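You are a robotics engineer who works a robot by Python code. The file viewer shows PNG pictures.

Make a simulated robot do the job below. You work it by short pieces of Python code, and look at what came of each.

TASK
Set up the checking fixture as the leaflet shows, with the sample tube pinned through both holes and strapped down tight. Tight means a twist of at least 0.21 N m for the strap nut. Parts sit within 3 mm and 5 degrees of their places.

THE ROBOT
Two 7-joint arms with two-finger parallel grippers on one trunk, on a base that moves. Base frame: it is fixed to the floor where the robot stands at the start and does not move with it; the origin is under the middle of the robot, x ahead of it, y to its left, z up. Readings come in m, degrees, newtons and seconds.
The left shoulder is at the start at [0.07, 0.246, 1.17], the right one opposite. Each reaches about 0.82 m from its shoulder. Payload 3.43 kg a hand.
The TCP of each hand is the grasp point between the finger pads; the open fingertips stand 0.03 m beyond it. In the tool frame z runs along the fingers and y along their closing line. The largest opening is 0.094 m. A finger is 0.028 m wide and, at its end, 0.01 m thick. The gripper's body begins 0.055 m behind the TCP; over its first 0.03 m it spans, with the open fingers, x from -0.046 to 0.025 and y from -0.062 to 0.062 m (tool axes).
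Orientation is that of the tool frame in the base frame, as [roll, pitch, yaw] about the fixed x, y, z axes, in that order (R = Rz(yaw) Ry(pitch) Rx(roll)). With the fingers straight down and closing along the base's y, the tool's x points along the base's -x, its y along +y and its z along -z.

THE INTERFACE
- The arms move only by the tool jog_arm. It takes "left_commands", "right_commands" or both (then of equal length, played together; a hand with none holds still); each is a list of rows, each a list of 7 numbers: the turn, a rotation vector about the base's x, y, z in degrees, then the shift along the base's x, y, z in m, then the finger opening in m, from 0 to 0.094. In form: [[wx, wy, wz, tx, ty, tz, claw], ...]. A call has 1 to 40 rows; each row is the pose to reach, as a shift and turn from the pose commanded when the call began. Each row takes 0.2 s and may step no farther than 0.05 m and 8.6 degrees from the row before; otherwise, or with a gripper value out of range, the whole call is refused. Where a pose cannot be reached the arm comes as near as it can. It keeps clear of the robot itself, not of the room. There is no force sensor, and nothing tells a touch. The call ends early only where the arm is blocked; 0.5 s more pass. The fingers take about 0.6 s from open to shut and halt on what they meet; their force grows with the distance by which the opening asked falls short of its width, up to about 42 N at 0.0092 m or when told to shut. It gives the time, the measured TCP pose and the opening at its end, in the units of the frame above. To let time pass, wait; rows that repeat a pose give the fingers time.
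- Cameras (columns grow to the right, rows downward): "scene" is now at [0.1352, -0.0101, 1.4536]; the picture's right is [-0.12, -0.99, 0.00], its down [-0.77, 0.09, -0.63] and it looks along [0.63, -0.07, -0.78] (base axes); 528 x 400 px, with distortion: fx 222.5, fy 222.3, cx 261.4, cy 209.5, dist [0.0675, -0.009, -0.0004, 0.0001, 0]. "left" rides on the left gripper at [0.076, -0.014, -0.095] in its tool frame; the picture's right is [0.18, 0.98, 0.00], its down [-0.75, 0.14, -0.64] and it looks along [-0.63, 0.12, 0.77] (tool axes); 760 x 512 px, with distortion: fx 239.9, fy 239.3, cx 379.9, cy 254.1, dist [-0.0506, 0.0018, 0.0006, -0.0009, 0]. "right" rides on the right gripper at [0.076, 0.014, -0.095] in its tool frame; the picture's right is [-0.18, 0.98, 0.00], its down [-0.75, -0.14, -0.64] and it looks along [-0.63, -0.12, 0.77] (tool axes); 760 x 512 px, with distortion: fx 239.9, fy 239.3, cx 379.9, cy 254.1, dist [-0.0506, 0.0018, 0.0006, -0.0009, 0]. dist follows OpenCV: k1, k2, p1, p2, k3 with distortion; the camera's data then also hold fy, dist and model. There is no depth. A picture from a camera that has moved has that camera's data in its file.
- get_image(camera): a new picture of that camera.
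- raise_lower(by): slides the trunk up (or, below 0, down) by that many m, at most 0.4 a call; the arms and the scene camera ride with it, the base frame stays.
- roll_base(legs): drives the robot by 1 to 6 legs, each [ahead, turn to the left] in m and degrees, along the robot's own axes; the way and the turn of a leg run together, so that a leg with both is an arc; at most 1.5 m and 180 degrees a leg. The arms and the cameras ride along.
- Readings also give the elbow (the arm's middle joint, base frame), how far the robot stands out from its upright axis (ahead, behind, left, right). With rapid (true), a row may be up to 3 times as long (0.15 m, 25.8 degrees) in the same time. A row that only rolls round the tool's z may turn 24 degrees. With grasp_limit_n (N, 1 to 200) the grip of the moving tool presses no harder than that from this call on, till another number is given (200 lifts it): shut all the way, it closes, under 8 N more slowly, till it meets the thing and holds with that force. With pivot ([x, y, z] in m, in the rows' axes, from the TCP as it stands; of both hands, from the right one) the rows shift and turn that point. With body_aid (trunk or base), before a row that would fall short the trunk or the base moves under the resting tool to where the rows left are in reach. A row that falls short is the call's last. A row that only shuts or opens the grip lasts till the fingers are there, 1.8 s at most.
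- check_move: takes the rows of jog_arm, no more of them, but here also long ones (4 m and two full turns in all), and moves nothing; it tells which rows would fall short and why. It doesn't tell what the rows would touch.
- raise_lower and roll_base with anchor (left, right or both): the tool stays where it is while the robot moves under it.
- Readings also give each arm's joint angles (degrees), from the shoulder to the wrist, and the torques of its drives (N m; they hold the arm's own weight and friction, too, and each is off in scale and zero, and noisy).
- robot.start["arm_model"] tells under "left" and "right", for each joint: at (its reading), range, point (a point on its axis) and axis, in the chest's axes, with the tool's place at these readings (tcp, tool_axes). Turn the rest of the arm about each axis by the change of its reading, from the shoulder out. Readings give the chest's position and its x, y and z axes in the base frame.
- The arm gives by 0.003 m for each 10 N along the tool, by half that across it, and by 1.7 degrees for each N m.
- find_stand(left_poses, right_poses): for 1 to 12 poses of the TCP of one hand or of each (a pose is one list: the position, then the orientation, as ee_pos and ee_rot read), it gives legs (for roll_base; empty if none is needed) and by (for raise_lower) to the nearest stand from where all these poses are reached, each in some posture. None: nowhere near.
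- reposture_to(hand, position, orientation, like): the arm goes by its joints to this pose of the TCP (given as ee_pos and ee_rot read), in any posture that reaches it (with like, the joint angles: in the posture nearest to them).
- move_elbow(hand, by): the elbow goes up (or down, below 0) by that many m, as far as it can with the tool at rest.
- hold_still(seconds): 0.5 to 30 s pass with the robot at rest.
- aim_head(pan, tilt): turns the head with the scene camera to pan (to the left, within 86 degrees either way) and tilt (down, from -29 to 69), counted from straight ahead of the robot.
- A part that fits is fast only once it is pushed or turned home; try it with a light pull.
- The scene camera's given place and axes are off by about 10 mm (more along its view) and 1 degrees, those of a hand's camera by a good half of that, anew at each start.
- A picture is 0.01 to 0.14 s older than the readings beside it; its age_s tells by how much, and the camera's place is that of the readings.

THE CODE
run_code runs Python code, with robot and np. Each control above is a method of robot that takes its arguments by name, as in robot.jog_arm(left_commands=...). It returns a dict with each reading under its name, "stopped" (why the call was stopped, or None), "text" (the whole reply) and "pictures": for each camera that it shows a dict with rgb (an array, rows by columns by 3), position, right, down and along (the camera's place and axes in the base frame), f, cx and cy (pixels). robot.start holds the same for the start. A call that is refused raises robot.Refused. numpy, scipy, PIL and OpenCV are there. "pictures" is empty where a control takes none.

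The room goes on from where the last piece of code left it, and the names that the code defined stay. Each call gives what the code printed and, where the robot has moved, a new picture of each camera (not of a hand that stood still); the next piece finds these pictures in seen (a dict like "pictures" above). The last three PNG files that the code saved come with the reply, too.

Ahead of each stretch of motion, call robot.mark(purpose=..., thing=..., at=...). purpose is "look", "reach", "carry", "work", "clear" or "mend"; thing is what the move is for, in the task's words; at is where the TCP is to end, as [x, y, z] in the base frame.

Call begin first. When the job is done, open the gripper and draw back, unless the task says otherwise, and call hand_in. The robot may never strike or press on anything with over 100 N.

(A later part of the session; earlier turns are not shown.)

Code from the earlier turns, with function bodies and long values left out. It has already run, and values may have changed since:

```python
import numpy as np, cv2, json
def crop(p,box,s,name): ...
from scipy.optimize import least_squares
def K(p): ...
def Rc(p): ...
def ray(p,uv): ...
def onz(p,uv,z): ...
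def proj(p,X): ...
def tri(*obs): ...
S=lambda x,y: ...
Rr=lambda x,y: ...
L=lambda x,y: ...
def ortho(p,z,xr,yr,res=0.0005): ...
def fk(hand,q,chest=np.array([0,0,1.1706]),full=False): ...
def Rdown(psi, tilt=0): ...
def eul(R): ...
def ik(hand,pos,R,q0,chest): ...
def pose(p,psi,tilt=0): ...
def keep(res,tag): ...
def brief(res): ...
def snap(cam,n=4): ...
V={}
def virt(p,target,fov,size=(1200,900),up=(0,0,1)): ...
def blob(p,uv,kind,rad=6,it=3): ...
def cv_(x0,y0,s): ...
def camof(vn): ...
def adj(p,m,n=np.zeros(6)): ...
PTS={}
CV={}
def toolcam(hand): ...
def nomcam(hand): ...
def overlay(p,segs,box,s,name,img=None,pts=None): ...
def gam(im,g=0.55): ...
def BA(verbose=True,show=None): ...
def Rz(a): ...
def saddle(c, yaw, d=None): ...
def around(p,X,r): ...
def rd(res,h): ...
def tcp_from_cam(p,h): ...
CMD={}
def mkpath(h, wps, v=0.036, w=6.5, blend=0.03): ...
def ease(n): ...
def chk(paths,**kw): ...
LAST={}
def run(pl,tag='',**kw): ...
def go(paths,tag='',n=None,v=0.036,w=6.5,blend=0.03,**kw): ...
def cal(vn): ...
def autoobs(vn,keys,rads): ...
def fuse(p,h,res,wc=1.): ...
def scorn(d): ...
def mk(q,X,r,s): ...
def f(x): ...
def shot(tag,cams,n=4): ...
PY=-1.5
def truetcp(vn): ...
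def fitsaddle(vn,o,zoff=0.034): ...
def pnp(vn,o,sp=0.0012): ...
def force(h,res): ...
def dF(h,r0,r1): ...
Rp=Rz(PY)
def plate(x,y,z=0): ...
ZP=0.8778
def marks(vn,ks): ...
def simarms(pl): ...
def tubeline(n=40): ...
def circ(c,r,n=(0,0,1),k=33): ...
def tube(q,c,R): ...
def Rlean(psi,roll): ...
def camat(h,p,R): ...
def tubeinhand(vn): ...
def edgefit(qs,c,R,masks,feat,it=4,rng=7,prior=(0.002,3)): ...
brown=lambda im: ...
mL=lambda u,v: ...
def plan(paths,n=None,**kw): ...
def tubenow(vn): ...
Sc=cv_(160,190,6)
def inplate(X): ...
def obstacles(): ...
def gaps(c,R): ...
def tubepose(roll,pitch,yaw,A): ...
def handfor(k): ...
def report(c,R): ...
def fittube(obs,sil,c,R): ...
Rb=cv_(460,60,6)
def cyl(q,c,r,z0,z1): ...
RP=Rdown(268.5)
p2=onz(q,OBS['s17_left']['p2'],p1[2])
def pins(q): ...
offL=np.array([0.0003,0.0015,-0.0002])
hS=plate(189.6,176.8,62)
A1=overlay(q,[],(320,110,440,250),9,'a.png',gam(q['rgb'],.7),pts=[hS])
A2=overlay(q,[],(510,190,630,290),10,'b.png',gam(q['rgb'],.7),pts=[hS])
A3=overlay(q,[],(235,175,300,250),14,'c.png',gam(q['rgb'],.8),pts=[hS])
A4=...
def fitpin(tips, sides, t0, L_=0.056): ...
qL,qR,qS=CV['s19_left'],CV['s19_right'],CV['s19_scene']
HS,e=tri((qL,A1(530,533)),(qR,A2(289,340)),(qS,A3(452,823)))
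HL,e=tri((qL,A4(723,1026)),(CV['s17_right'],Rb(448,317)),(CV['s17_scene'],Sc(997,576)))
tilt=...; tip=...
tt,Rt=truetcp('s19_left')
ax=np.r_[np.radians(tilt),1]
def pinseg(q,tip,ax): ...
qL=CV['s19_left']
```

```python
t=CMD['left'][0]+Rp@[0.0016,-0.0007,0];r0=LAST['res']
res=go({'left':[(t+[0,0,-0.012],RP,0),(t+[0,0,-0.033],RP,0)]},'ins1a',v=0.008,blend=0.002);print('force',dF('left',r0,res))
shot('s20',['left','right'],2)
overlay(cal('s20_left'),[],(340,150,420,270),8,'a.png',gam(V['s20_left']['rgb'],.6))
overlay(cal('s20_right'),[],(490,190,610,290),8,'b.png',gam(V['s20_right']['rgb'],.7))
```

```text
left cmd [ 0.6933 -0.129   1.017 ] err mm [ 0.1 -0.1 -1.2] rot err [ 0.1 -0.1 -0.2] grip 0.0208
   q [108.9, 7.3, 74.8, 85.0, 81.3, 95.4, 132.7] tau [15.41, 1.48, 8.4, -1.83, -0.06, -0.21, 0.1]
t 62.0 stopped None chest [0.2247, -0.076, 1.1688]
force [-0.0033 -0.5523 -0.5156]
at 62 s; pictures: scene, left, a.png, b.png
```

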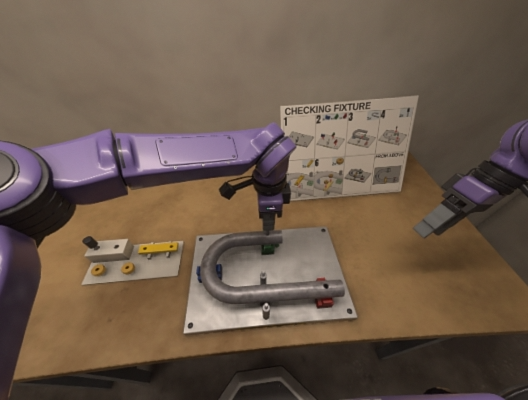

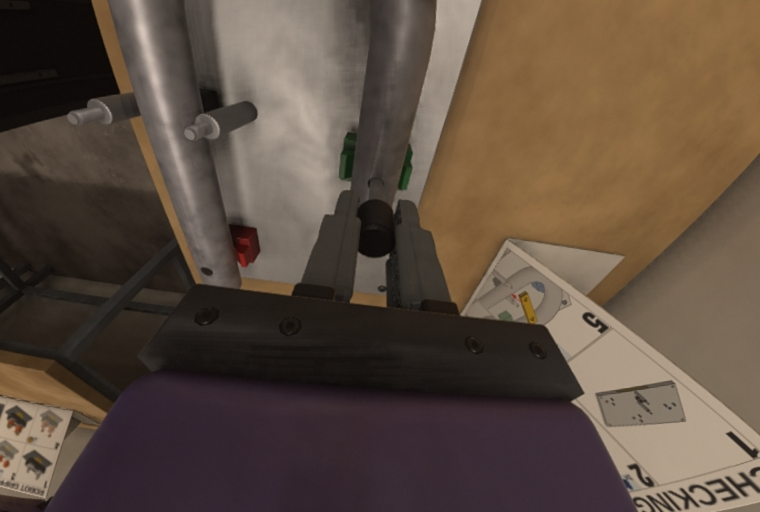

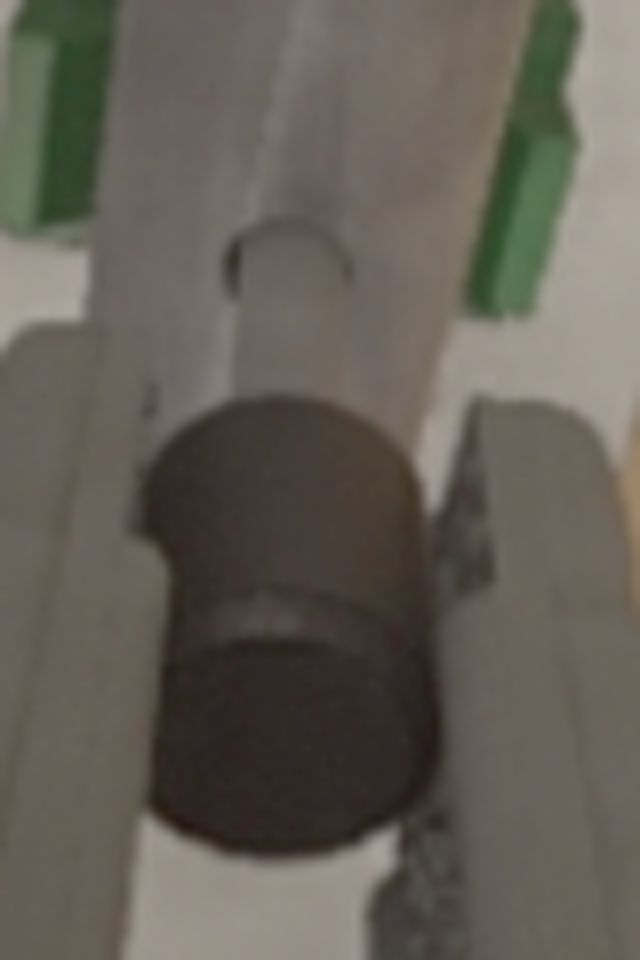

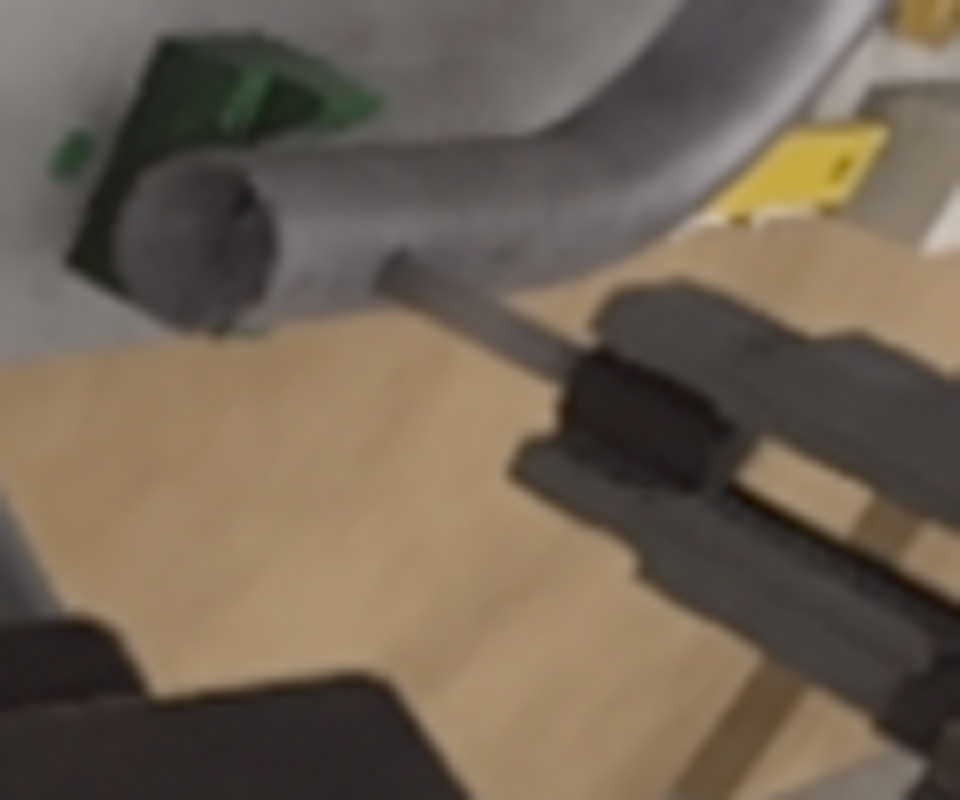

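```python
t=CMD['left'][0]+Rp@[-0.0006,0.0002,0];r0=LAST['res']
res=go({'left':[(t+[0,0,-0.01],RP,0),(t+[0,0,-0.048],RP,0)]},'ins1b',v=0.007,blend=0.002);print('force',dF('left',r0,res))
shot('s21',['left','right'],3)
print(inplate(V['s21_left']['tcp']))
q=cal('s21_left');overlay(q,[],(340,150,420,270),8,'a.png',gam(q['rgb'],.6))
q=cal('s21_right');overlay(q,cyl(q,plate(190.6,176.6),0.0105,ZP+.062,ZP+.090),(490,180,590,260),10,'b.png',gam(q['rgb'],.6))
```

```text
left cmd [ 0.6927 -0.1288  0.969 ] err mm [-0.7  2.1  3.1] rot err [ 0.1 -0.1 -0.2] grip 0.0208
   q [104.3, 6.8, 72.7, 85.3, 78.9, 91.0, 135.7] tau [13.42, 0.06, 6.79, -1.07, 0.04, -0.23, 0.05]
t 64.1 stopped None chest [0.2226, -0.0741, 1.1699]
force [-0.5273 -0.8257 -5.2963]
[[190.5 176.7  92.9]]
at 64 s; pictures: scene, left, a.png, b.png
```

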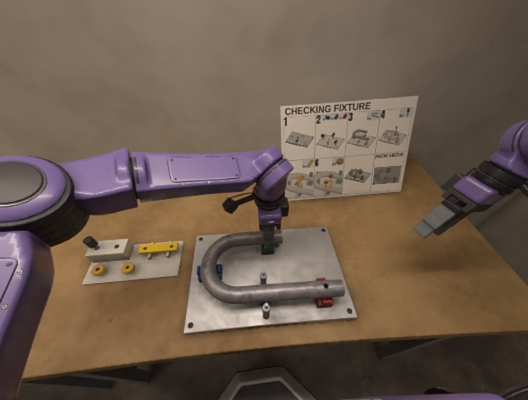

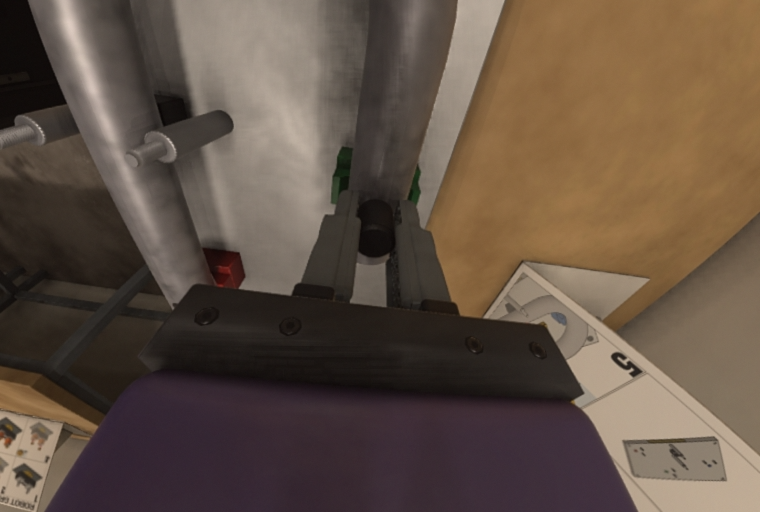

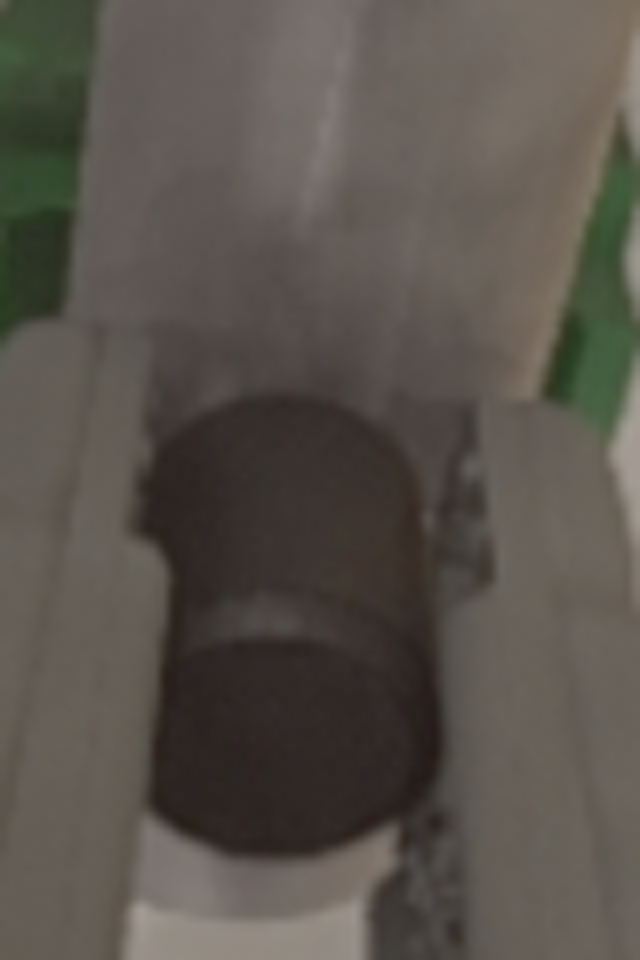

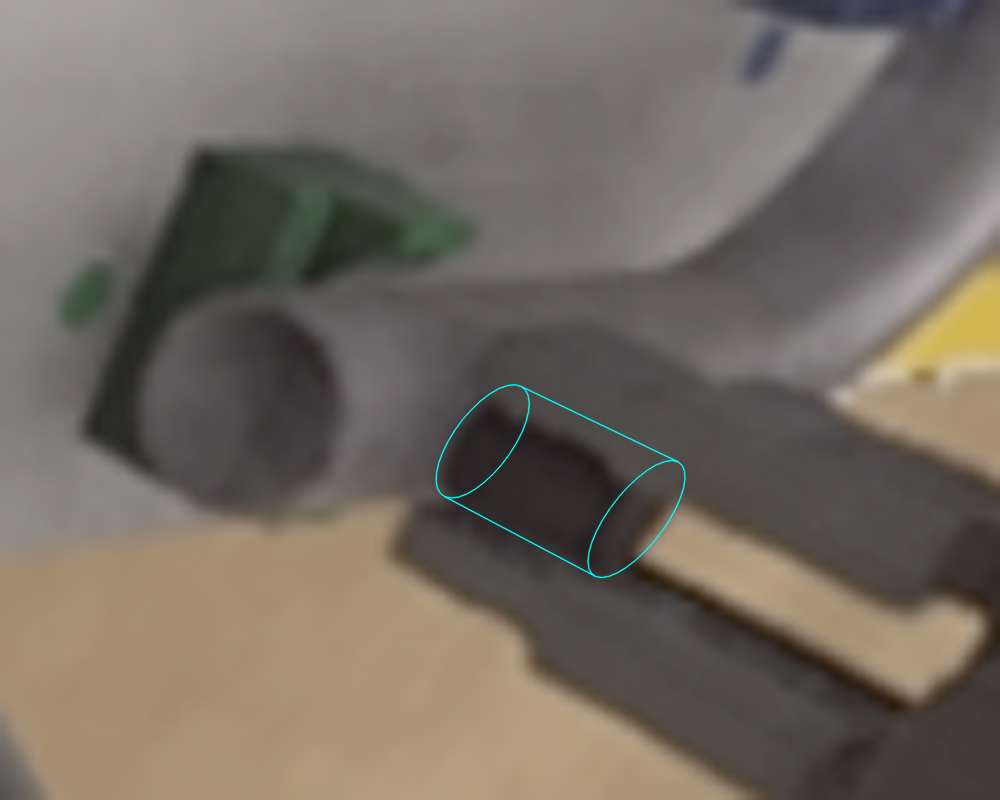

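```python
robot.mark(purpose='clear',thing='first pin',at=[float(x) for x in CMD['left'][0]+[0,0,0.002]])
res=run({'left':[[0,0,0,0,0,0.002,0.04]]},'open_p1')
l0=CMD['left'][0];gp=np.r_[p2[:2],0.950]-offL
wps=[(l0+[0,0,0.06],RP,0.04),(gp+[0,0,0.075],RP,0.04),(gp,RP,0.038)]
pl=plan({'left':wps},v=0.04,blend=0.025);tx=robot.check_move(left_commands=pl['left'])['text'];print(len(pl['left']),tx);assert 'every' in tx
print(np.round(np.array(pl['left'])[:,3:6]+l0,3)[[0,1,2,3,-5,-4,-3,-2,-1]])
robot.mark(purpose='reach',thing='second pin',at=[float(x) for x in gp])
pl['left'].append(pl['left'][-1][:6]+[0.]);res=run(pl,'grip_pin2');shot('s22',['left','right'],3)
overlay(cal('s22_left'),[],(340,150,420,270),8,'a.png',gam(V['s22_left']['rgb'],.6))
q=cal('s22_right');overlay(q,cyl(q,plate(190.6,176.6),0.0105,ZP+.062,ZP+.090),(490,180,590,260),10,'b.png',gam(q['rgb'],.6))
```

```text
left cmd [ 0.6927 -0.1288  0.971 ] err mm [-0.2  2.  -0.4] rot err [ 0.1 -0.1 -0.2] grip 0.04
   q [104.3, 7.0, 72.7, 85.6, 78.9, 90.9, 135.8] tau [16.29, 1.59, 8.48, -1.36, 0.01, -0.05, 0.02]
t 65.1 stopped None chest [0.2239, -0.0762, 1.1703]
17 every row is in reach
[[ 0.693 -0.129  0.986]
 [ 0.693 -0.127  1.016]
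 [ 0.694 -0.104  1.031]
 [ 0.697 -0.065  1.03 ]
 [ 0.722  0.282  1.026]
 [ 0.724  0.318  1.022]
 [ 0.725  0.331  0.997]
 [ 0.725  0.331  0.966]
 [ 0.725  0.331  0.95 ]]
left cmd [0.7252 0.3307 0.9502] err mm [-0.5  1.9 -0.9] rot err [-0.2   0.11 -0.  ] grip 0.0212
   q [117.8, 68.5, 51.3, 95.9, 71.8, 91.5, 83.9] tau [12.64, -4.79, 8.58, -0.2, 0.01, -0.05, 0.08]
t 69.3 stopped None chest [0.2237, -0.0759, 1.1703]
at 69 s; pictures: scene, left, a.png, b.png
```

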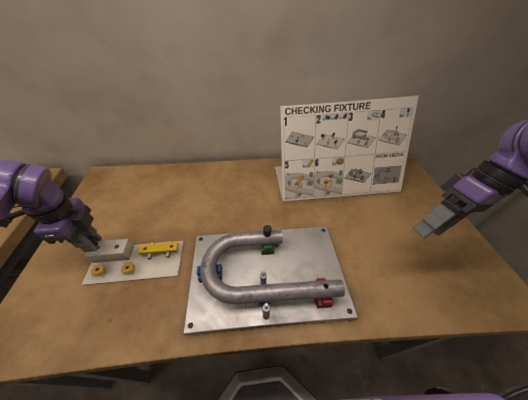

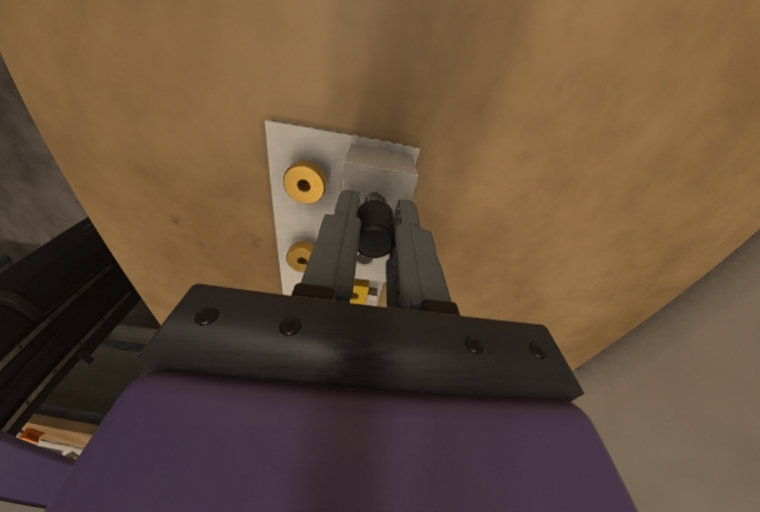

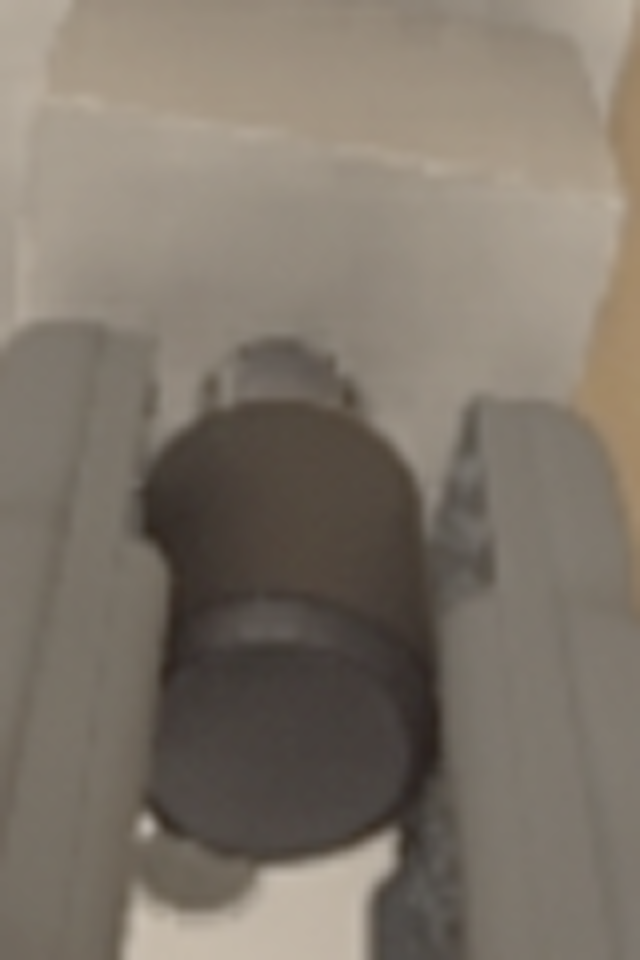

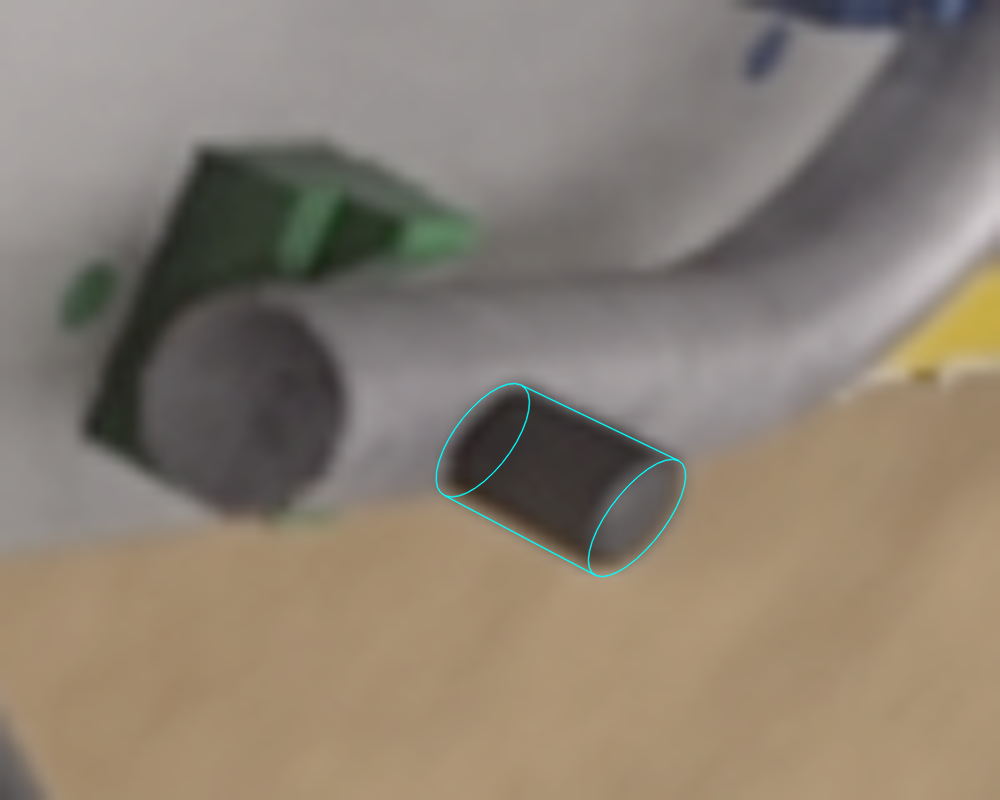

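```python
hL=plate(40.2,57.0,62);tp=np.r_[hL[:2],1.043]-[0,0.001,0];RP2=Rdown(245)
wps=[(gp+[0,0,0.05],RP,0),(gp+[0,0,0.125],RP,0),(tp+[0.01,0.035,0.032],RP2,0),(tp,RP2,0)]
pl=plan({'left':wps},v=0.04,blend=0.03);tx=robot.check_move(left_commands=pl['left'])['text'];print(len(pl['left']),tx);simarms(pl)
print(np.round(np.array(pl['left'])[:,3:6]+CMD['left'][0],3))
ext=pl['left']+[pl['left'][-1][:5]+[pl['left'][-1][5]-z,0.] for z in(0.03,0.06,0.075)];print(robot.check_move(left_commands=ext)['text'])
```

```text
21 every row is in reach
min centre distance [] {'left': array([115., -11.,  83.,  89.,  87.,  94., 133.])}
[[ 0.725  0.331  0.965]
 [ 0.725  0.331  0.996]
 [ 0.725  0.331  1.034]
 [ 0.723  0.324  1.065]
 [ 0.714  0.297  1.075]
 [ 0.702  0.261  1.075]
 [ 0.691  0.224  1.075]
 [ 0.679  0.188  1.075]
 [ 0.667  0.152  1.075]
 [ 0.655  0.115  1.075]
 [ 0.643  0.079  1.075]
 [ 0.631  0.043  1.075]
 [ 0.619  0.006  1.075]
 [ 0.608 -0.03   1.075]
 [ 0.596 -0.066  1.075]
 [ 0.584 -0.103  1.075]
 [ 0.572 -0.139  1.075]
 [ 0.56  -0.175  1.075]
 [ 0.549 -0.21   1.069]
 [ 0.542 -0.233  1.053]
 [ 0.539 -0.244  1.043]]
every row is in reach
at 69 s; pictures: scene
```

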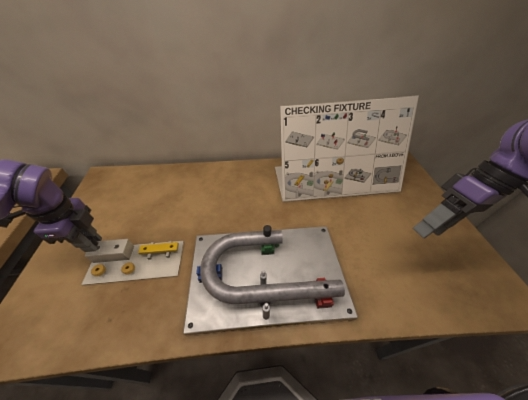

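```python
robot.mark(purpose='carry',thing='second pin',at=[float(x) for x in np.r_[hL[:2],0.971]])
res=run(pl,'pre_ins2');shot('s23',['left','right','scene'])
pnp('s23_right',marks('s23_right',dict(sNR=7,red=6,sNL=4)))
q=cal('s23_left');A1=overlay(q,[],(320,110,440,250),9,'a.png',gam(q['rgb'],.7),pts=[hL])
q=CV['s23_right'];A2=overlay(q,[],(470,70,640,190),7,'b.png',gam(q['rgb'],.7),pts=[hL])
```

```text
left cmd [ 0.5392 -0.2443  1.043 ] err mm [-0.9  1.1  0.3] rot err [0.  0.  0.1] grip 0.0211
   q [113.9, -10.7, 83.4, 89.6, 85.1, 95.6, 132.8] tau [11.34, 4.73, 8.55, -2.25, -0.1, -0.17, 0.09]
t 74.0 stopped None chest [0.2247, -0.0749, 1.17]
pnp res {'sNR': 0.4, 'red': 0.5, 'sNL': 1.0} shift [ 1.1 -0.5 -0.4] [-0.01 -0.05  0.33]
at 74 s; pictures: scene, left, a.png, b.png
```

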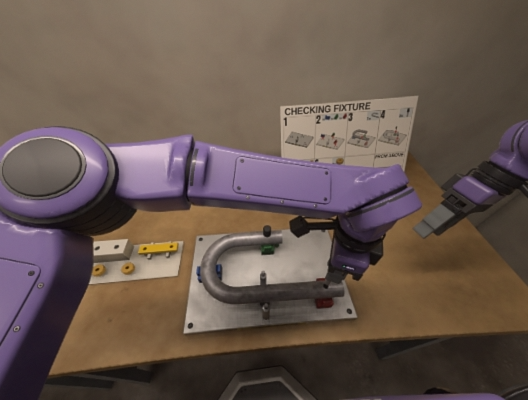

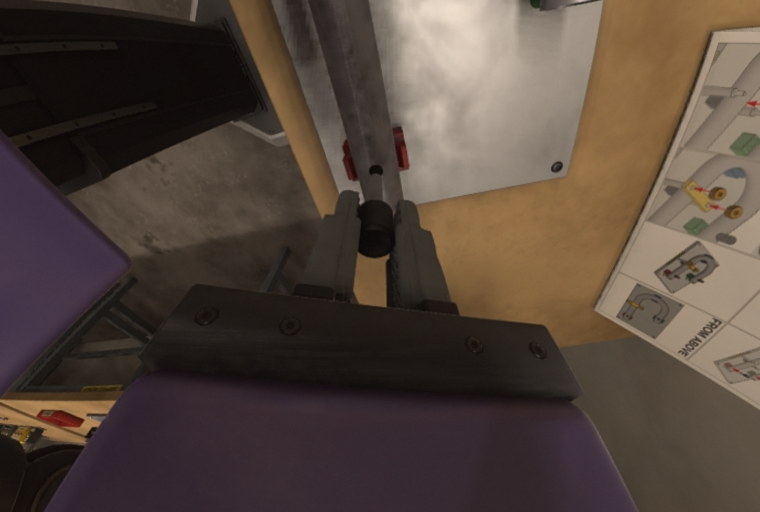

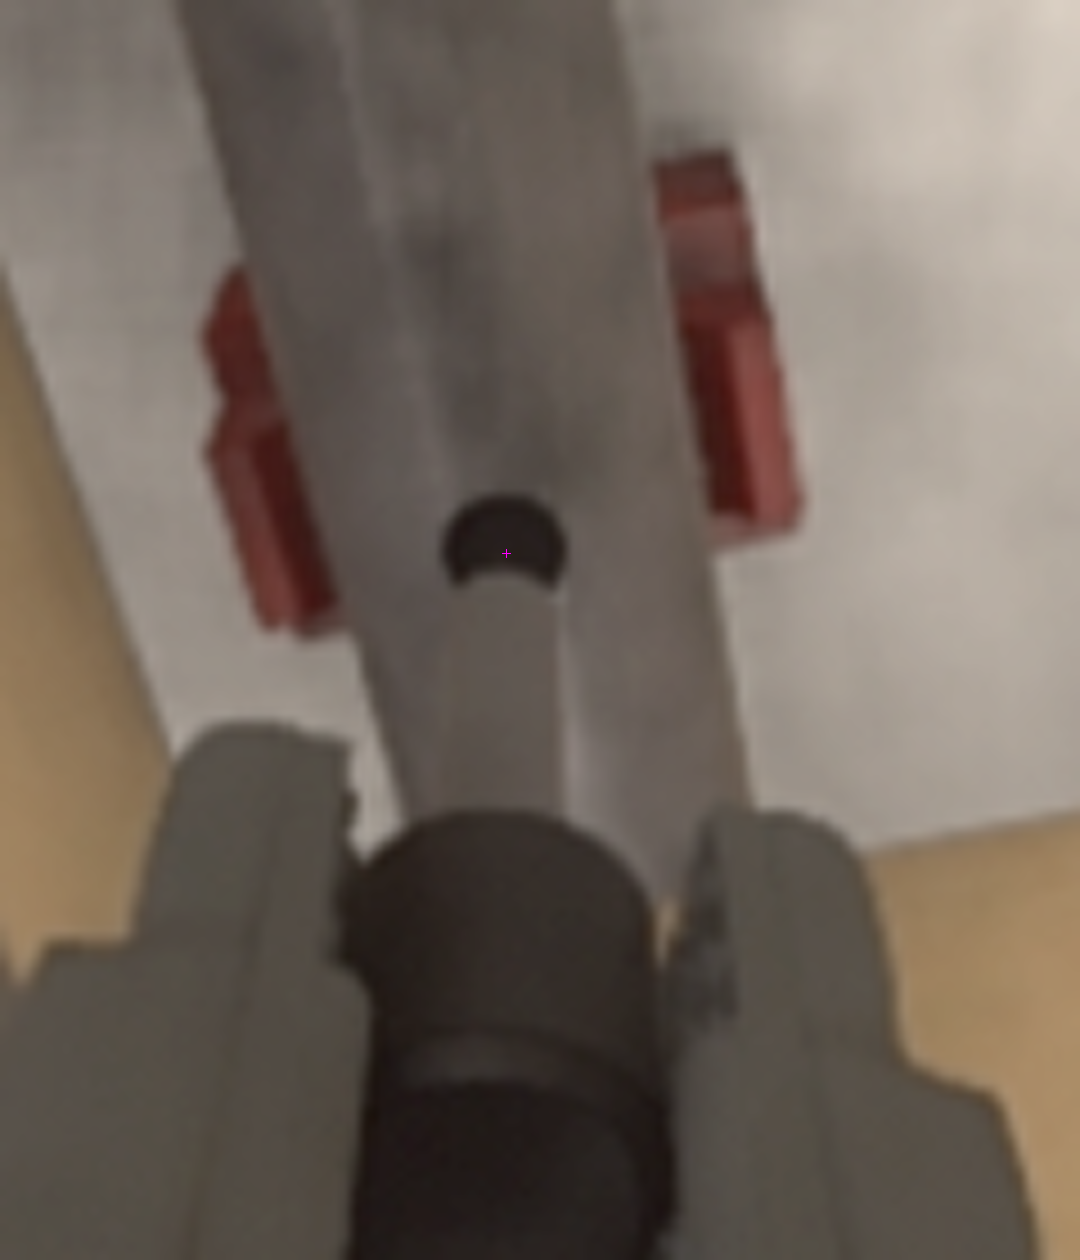

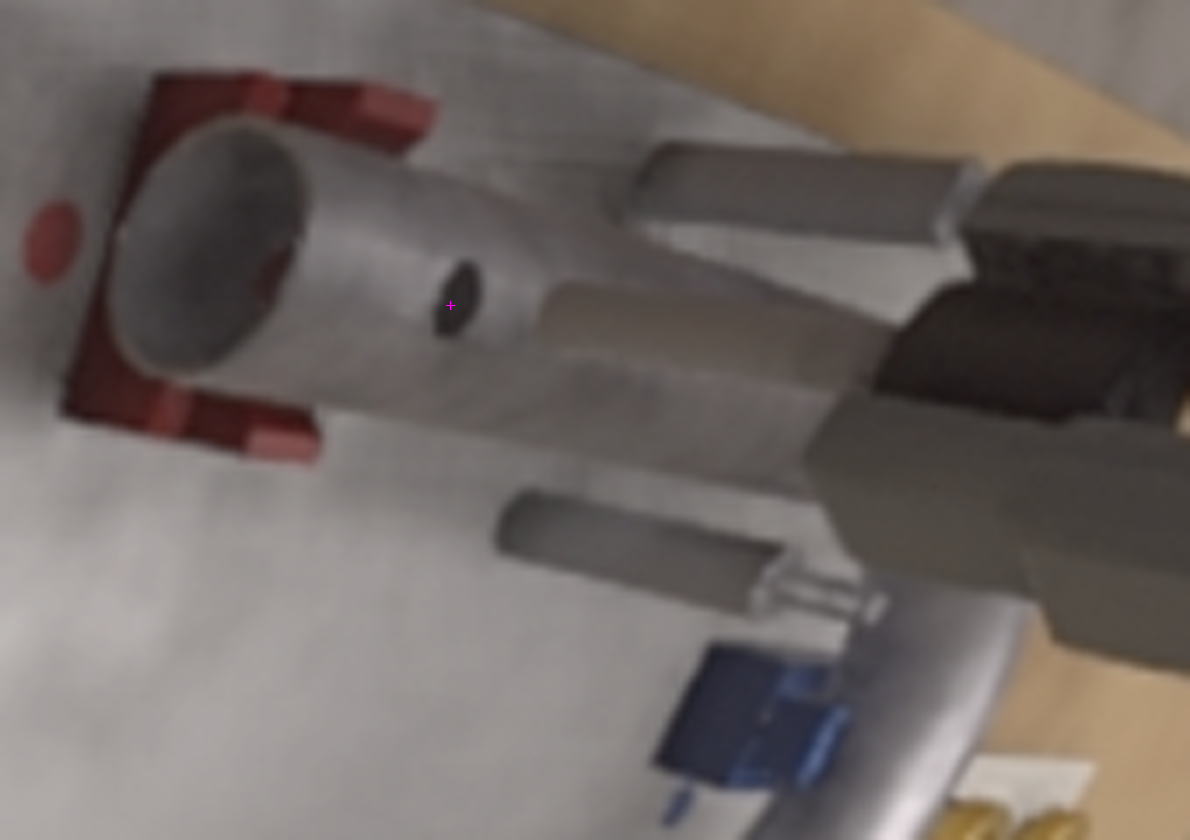

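```python
pnp('s23_right',marks('s23_right',dict(sNR=7,red=6)));qR=CV['s23_right'];qL=cal('s23_left')
HL,e=tri((qL,A1(505,550)),(qR,A2(457,298)));print('hole',inplate(HL),np.array(e)*1e3,inplate(onz(qL,A1(505,550),ZP+0.0615)),inplate(onz(qR,A2(457,298),ZP+0.0615)))
tip,tilt=fitpin([(qL,A1(505,614)),(qR,A2(548,314))],[(qR,A2(860,357)),(qL,A1(501,800))],np.r_[hL[:2],0.955])
print('tip',inplate(tip),'tilt',tilt,'tcp',inplate(V['s23_left']['tcp']),'delta',inplate(HL)-inplate(tip))
for nm,uv,z in(('wl1',(205,452),38.5),('wl2',(258,630),38.5),('wr1',(768,312),38.5),('wr2',(803,500),38.5)): print(nm,inplate(onz(qL,A1(*uv),ZP+z*1e-3)))
```

```text
pnp res {'sNR': 0.5, 'red': 0.4} shift [ 0.1 -0.7 -0.3] [-0.02 -0.02  0.01]
hole [[39.9 57.5 62.4]] [0.2907 0.2907] [[40.1 57.1 61.5]] [[39.6 58.8 61.5]]
res [-0.1   0.07 -0.07  0.2   0.22  0.2   0.03 -0.08]
tip [[40.4 57.8 78.7]] tilt [ 0.0581 -0.1367] tcp [[ 40.3  56.6 164.9]] delta [[ -0.5  -0.3 -16.3]]
wl1 [[10.9 65.4 38.5]]
wl2 [[10.5 46.4 38.5]]
wr1 [[68.1 66.3 38.5]]
wr2 [[68.6 47.4 38.5]]
at 74 s; pictures: none, as the robot has not moved
```

```python
t=CMD['left'][0]+Rp@[-0.0004,-0.0007,0];r0=LAST['res']
res=go({'left':[(t+[0,0,-0.008],RP2,0),(t+[0,0,-0.0742],RP2,0)]},'ins2',v=0.007,blend=0.002);print('force',dF('left',r0,res))
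shot('s24',['left','right'],3);print(inplate(V['s24_left']['tcp']))
q=cal('s24_left');overlay(q,[],(340,150,420,270),8,'a.png',gam(q['rgb'],.6))
q=cal('s24_right');overlay(q,cyl(q,plate(40,57),0.0105,ZP+.062,ZP+.090),(470,70,600,170),8,'b.png',gam(q['rgb'],.6))
```

```text
left cmd [ 0.5388 -0.245   0.9688] err mm [-1.1  2.   1.7] rot err [-0.13 -0.05  0.1 ] grip 0.0211
   q [106.6, -12.5, 77.5, 90.5, 80.8, 88.3, 138.0] tau [9.69, 1.93, 6.31, -0.94, -0.06, -0.41, 0.09]
t 76.8 stopped None chest [0.223, -0.0731, 1.1708]
force [-0.9703 -2.0742 -8.7001]
[[39.5 55.9 92.4]]
at 77 s; pictures: scene, left, a.png, b.png
```

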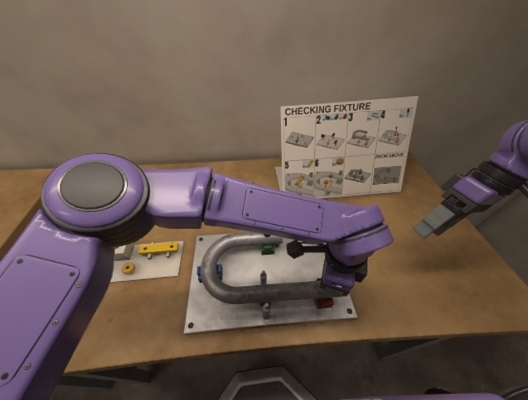

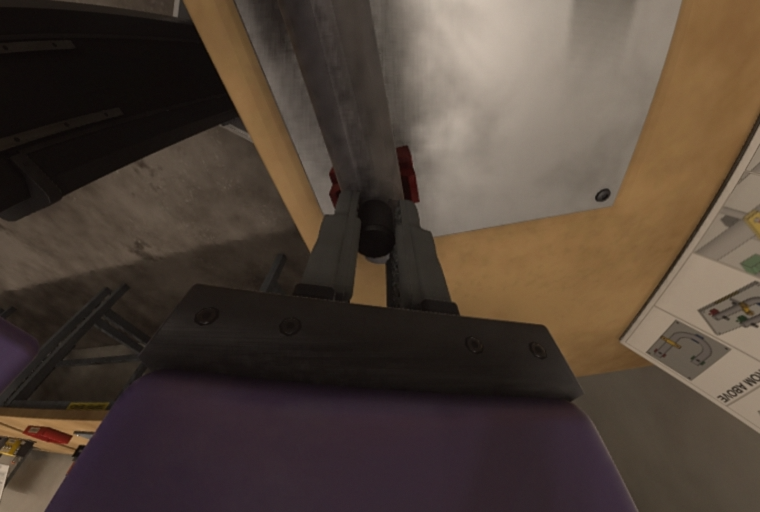

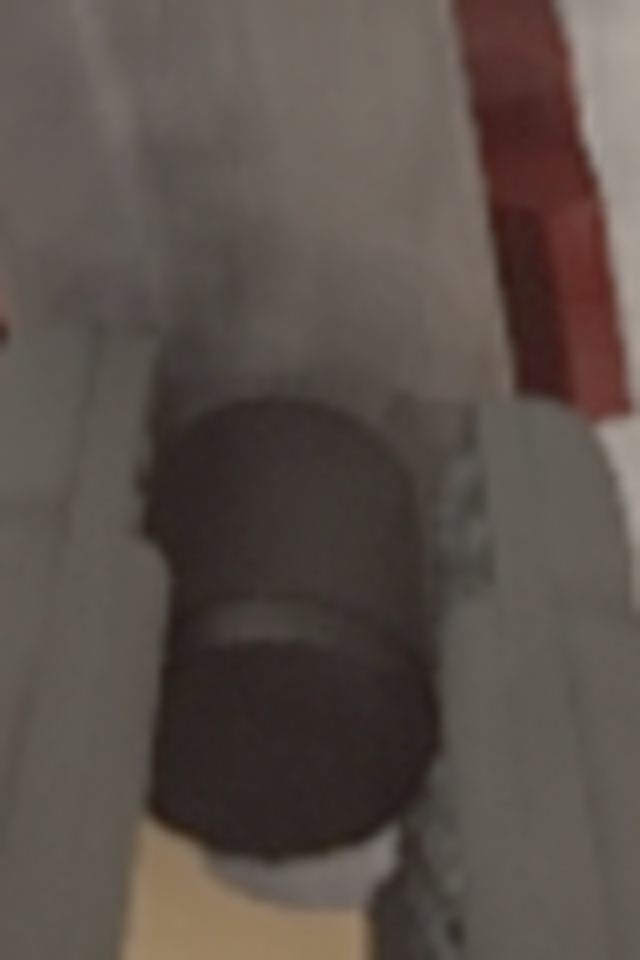

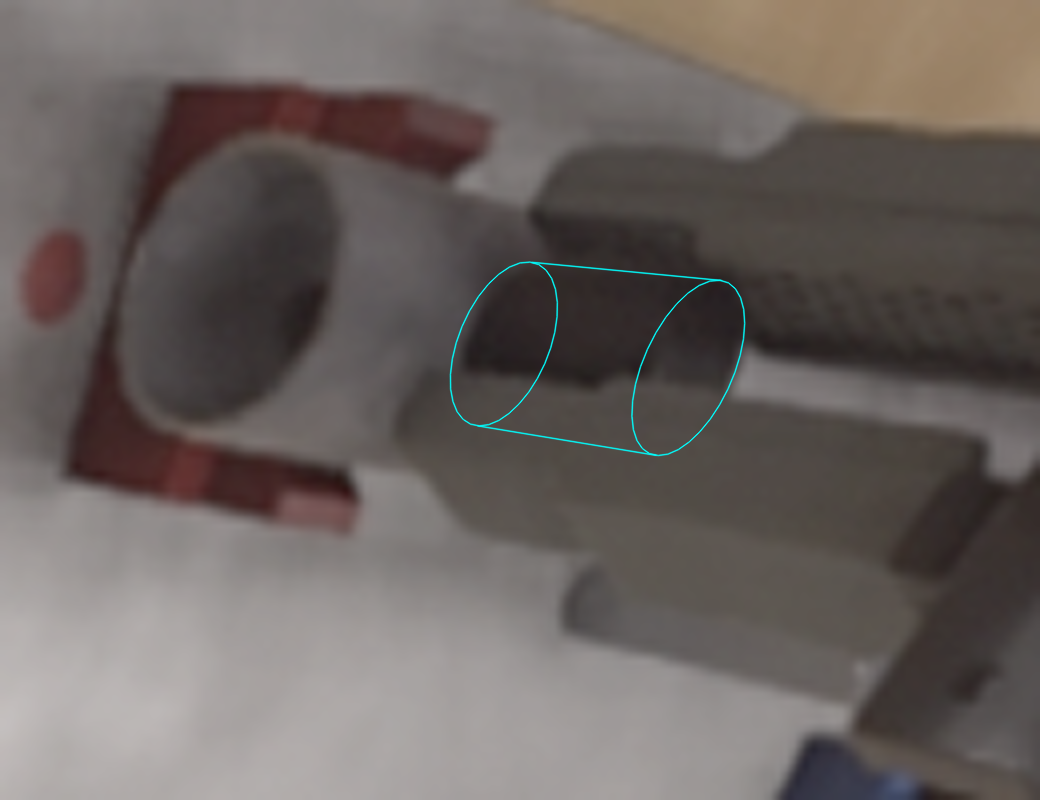

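```python
A3=cv_(570,100,6);A17=cv_(280,40,5);A10=cv_(405,40,6)
zs=PTS['stL'][2];sc=(PTS['stL']+PTS['stR'])/2;d=PTS['stL']-PTS['stR'];sy=np.degrees(np.arctan2(d[1],d[0]));print(sc,sy,np.linalg.norm(d))
ins=lambda X:np.round((np.array(X)-sc)@Rz(sy)*1e3,1)
for uv in[(410,883),(829,973),(712,1075),(300,1003)]: print('top',ins(onz(CV['s7_left'],A3(*uv),zs)))
for uv in[(204,361),(377,347)]: print('top',ins(onz(CV['s10_left'],A10(*uv),zs)))
def box(c,yaw,L_,W,z0,z1):
    R=Rz(yaw) if np.isscalar(yaw) else yaw;cs_=[(L_/2,W/2),(L_/2,-W/2),(-L_/2,-W/2),(-L_/2,W/2),(L_/2,W/2)]
    return [np.array([(x,y,z) for x,y in cs_])@R.T+c for z in(z0,z1)]+[np.array([(x,y,z0),(x,y,z1)])@R.T+c for x,y in cs_[:4]]
def strap(c,yaw,T=0.012):
    R=Rz(yaw) if np.isscalar(yaw) else yaw
    return box(c,R,0.104,0.026,-T,0)+[circ(c+R@[s_*0.036,0,0],0.005,R[:,2]) for s_ in(1,-1)]
q=CV['s7_left'];overlay(q,strap(sc,sy),(600,215,720,295),10,'a.png',gam(q['rgb'],.8))
q=CV['s17_left'];overlay(q,strap(sc,sy),(330,200,400,300),10,'b.png',gam(q['rgb'],.8))
q=CV['s19_left'];overlay(q,sum([cyl(q,PTS[k],0.008,ZP,ZP+0.0615)+cyl(q,PTS[k],0.004,ZP+0.0615,ZP+0.08) for k in('st1','st2')],[]),(105,80,285,140),7,'c.png',gam(q['rgb'],.8))
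```

```text
[0.7196 0.1798 0.8833] 88.41123342617735 0.07217143018867396
top [-52.9  12.4  -0.1]
top [51.5 12.6 -0.1]
top [ 53.6 -12.8  -0.1]
top [-50.3 -13.4  -0.1]
top [ 52.1 -12.7  -0.1]
top [52.3 13.1 -0.1]
at 77 s; pictures: a.png, b.png, c.png
```

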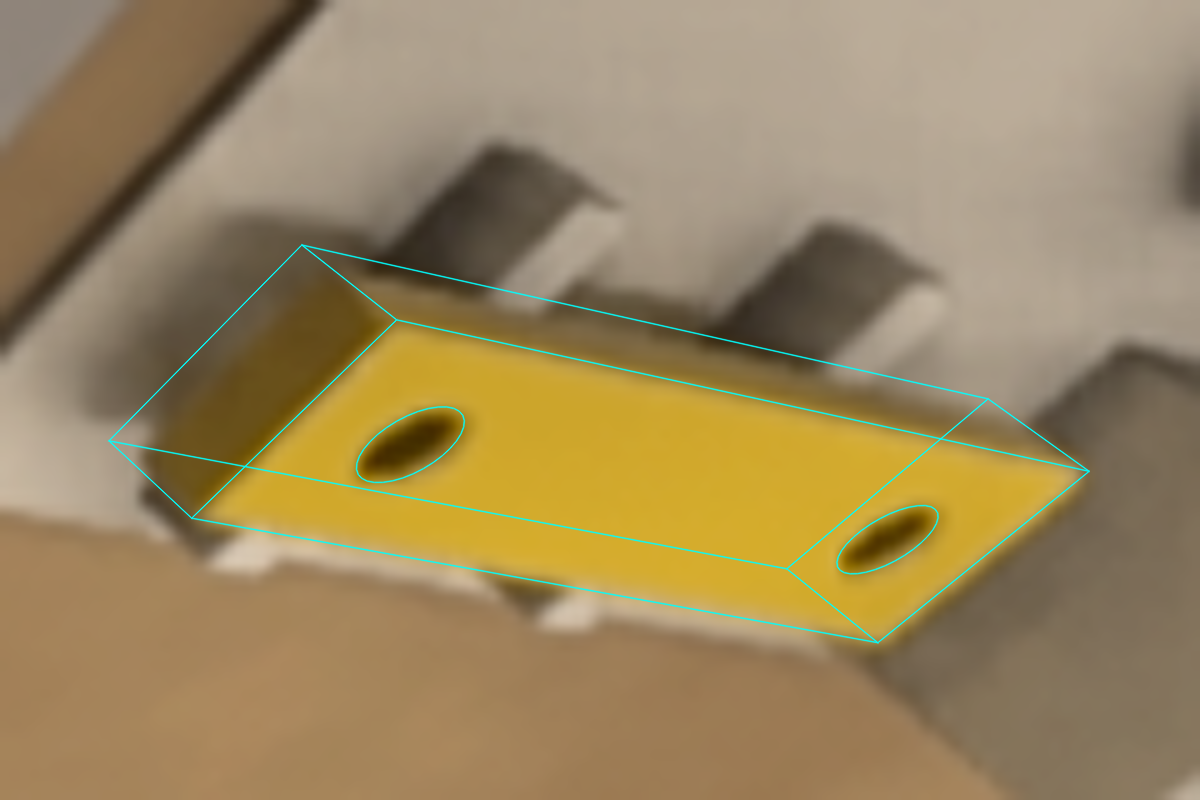

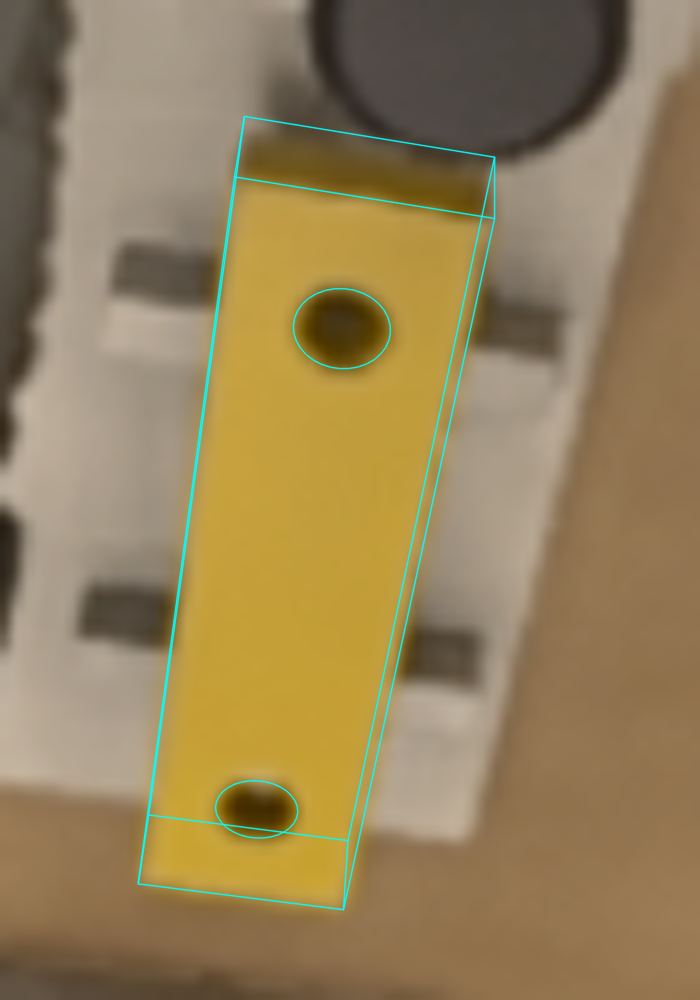

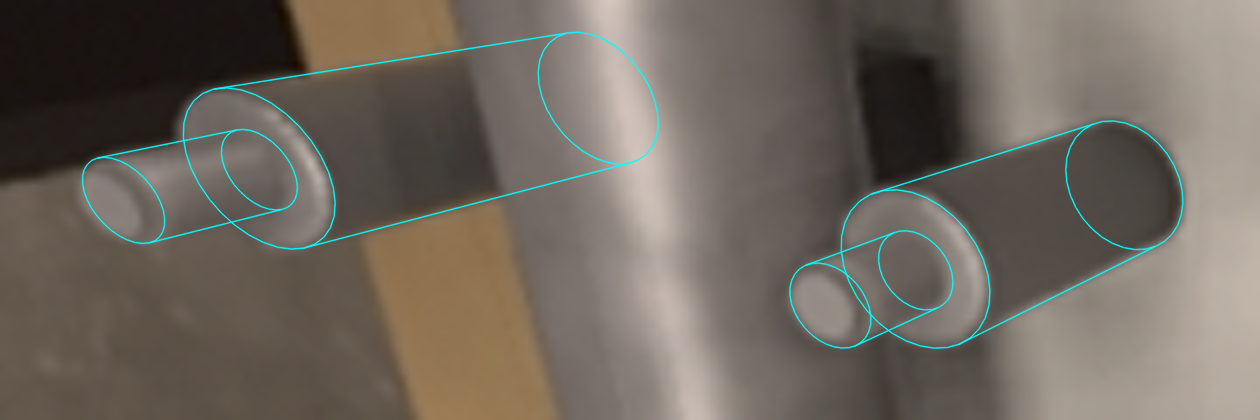

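```python
robot.mark(purpose='clear',thing='second pin',at=[float(x) for x in CMD['left'][0]+[0,0,0.002]])
res=run({'left':[[0,0,0,0,0,0.002,0.04]]},'open_p2')
l0=CMD['left'][0];gs=np.r_[sc[:2],zs+0.0237]-offL;RS=Rdown(180+sy)
wps=[(l0+[0,0,0.065],RP2,0.04),(gs+[-0.02,-0.05,0.115],RS,0.046),(gs+[0,0,0.05],RS,0.046),(gs,RS,0.044)]
pl=plan({'left':wps},v=0.04,blend=0.025);tx=robot.check_move(left_commands=pl['left'])['text'];print(len(pl['left']),tx);assert 'every' in tx
robot.mark(purpose='reach',thing='strap',at=[float(x) for x in gs])
res=run(pl,'at_strap');shot('s25',['left','right','scene'],3)
q=cal('s25_left');overlay(q,strap(sc,sy,0.008),(290,100,470,300),6,'a.png',gam(q['rgb'],.7))
pnp('s25_right',marks('s25_right',dict(sNR=7,red=6,sNL=4)))
q=CV['s25_right'];overlay(q,cyl(q,plate(40,57),0.0105,ZP+.062,ZP+.090)+cyl(q,plate(190.6,176.6),0.0105,ZP+.062,ZP+.090),(470,70,610,250),7,'b.png',gam(q['rgb'],.7))
```

```text
left cmd [ 0.5388 -0.245   0.9708] err mm [ 0.2  1.  -0.7] rot err [-0.13 -0.05  0.1 ] grip 0.0399
   q [106.5, -12.4, 77.4, 90.7, 80.7, 88.2, 138.2] tau [12.33, 3.17, 8.53, -1.61, -0.01, -0.09, 0.07]
t 77.5 stopped None chest [0.2233, -0.0736, 1.1706]
17 every row is in reach
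left cmd [0.7193 0.1783 0.9071] err mm [-0.2  1.3 -2.2] rot err [0.21 0.29 0.29] grip 0.0436
   q [106.7, 52.9, 57.6, 103.6, 72.1, 82.5, 111.6] tau [13.56, -2.71, 8.61, -0.5, 0.04, -0.1, 0.01]
t 81.8 stopped None chest [0.2235, -0.0736, 1.1706]
pnp res {'sNR': 0.3, 'red': 0.3, 'sNL': 0.2} shift [ 0.1 -0.4 -0.6] [-0.07 -0.02 -0.04]
at 82 s; pictures: scene, left, a.png, b.png
```

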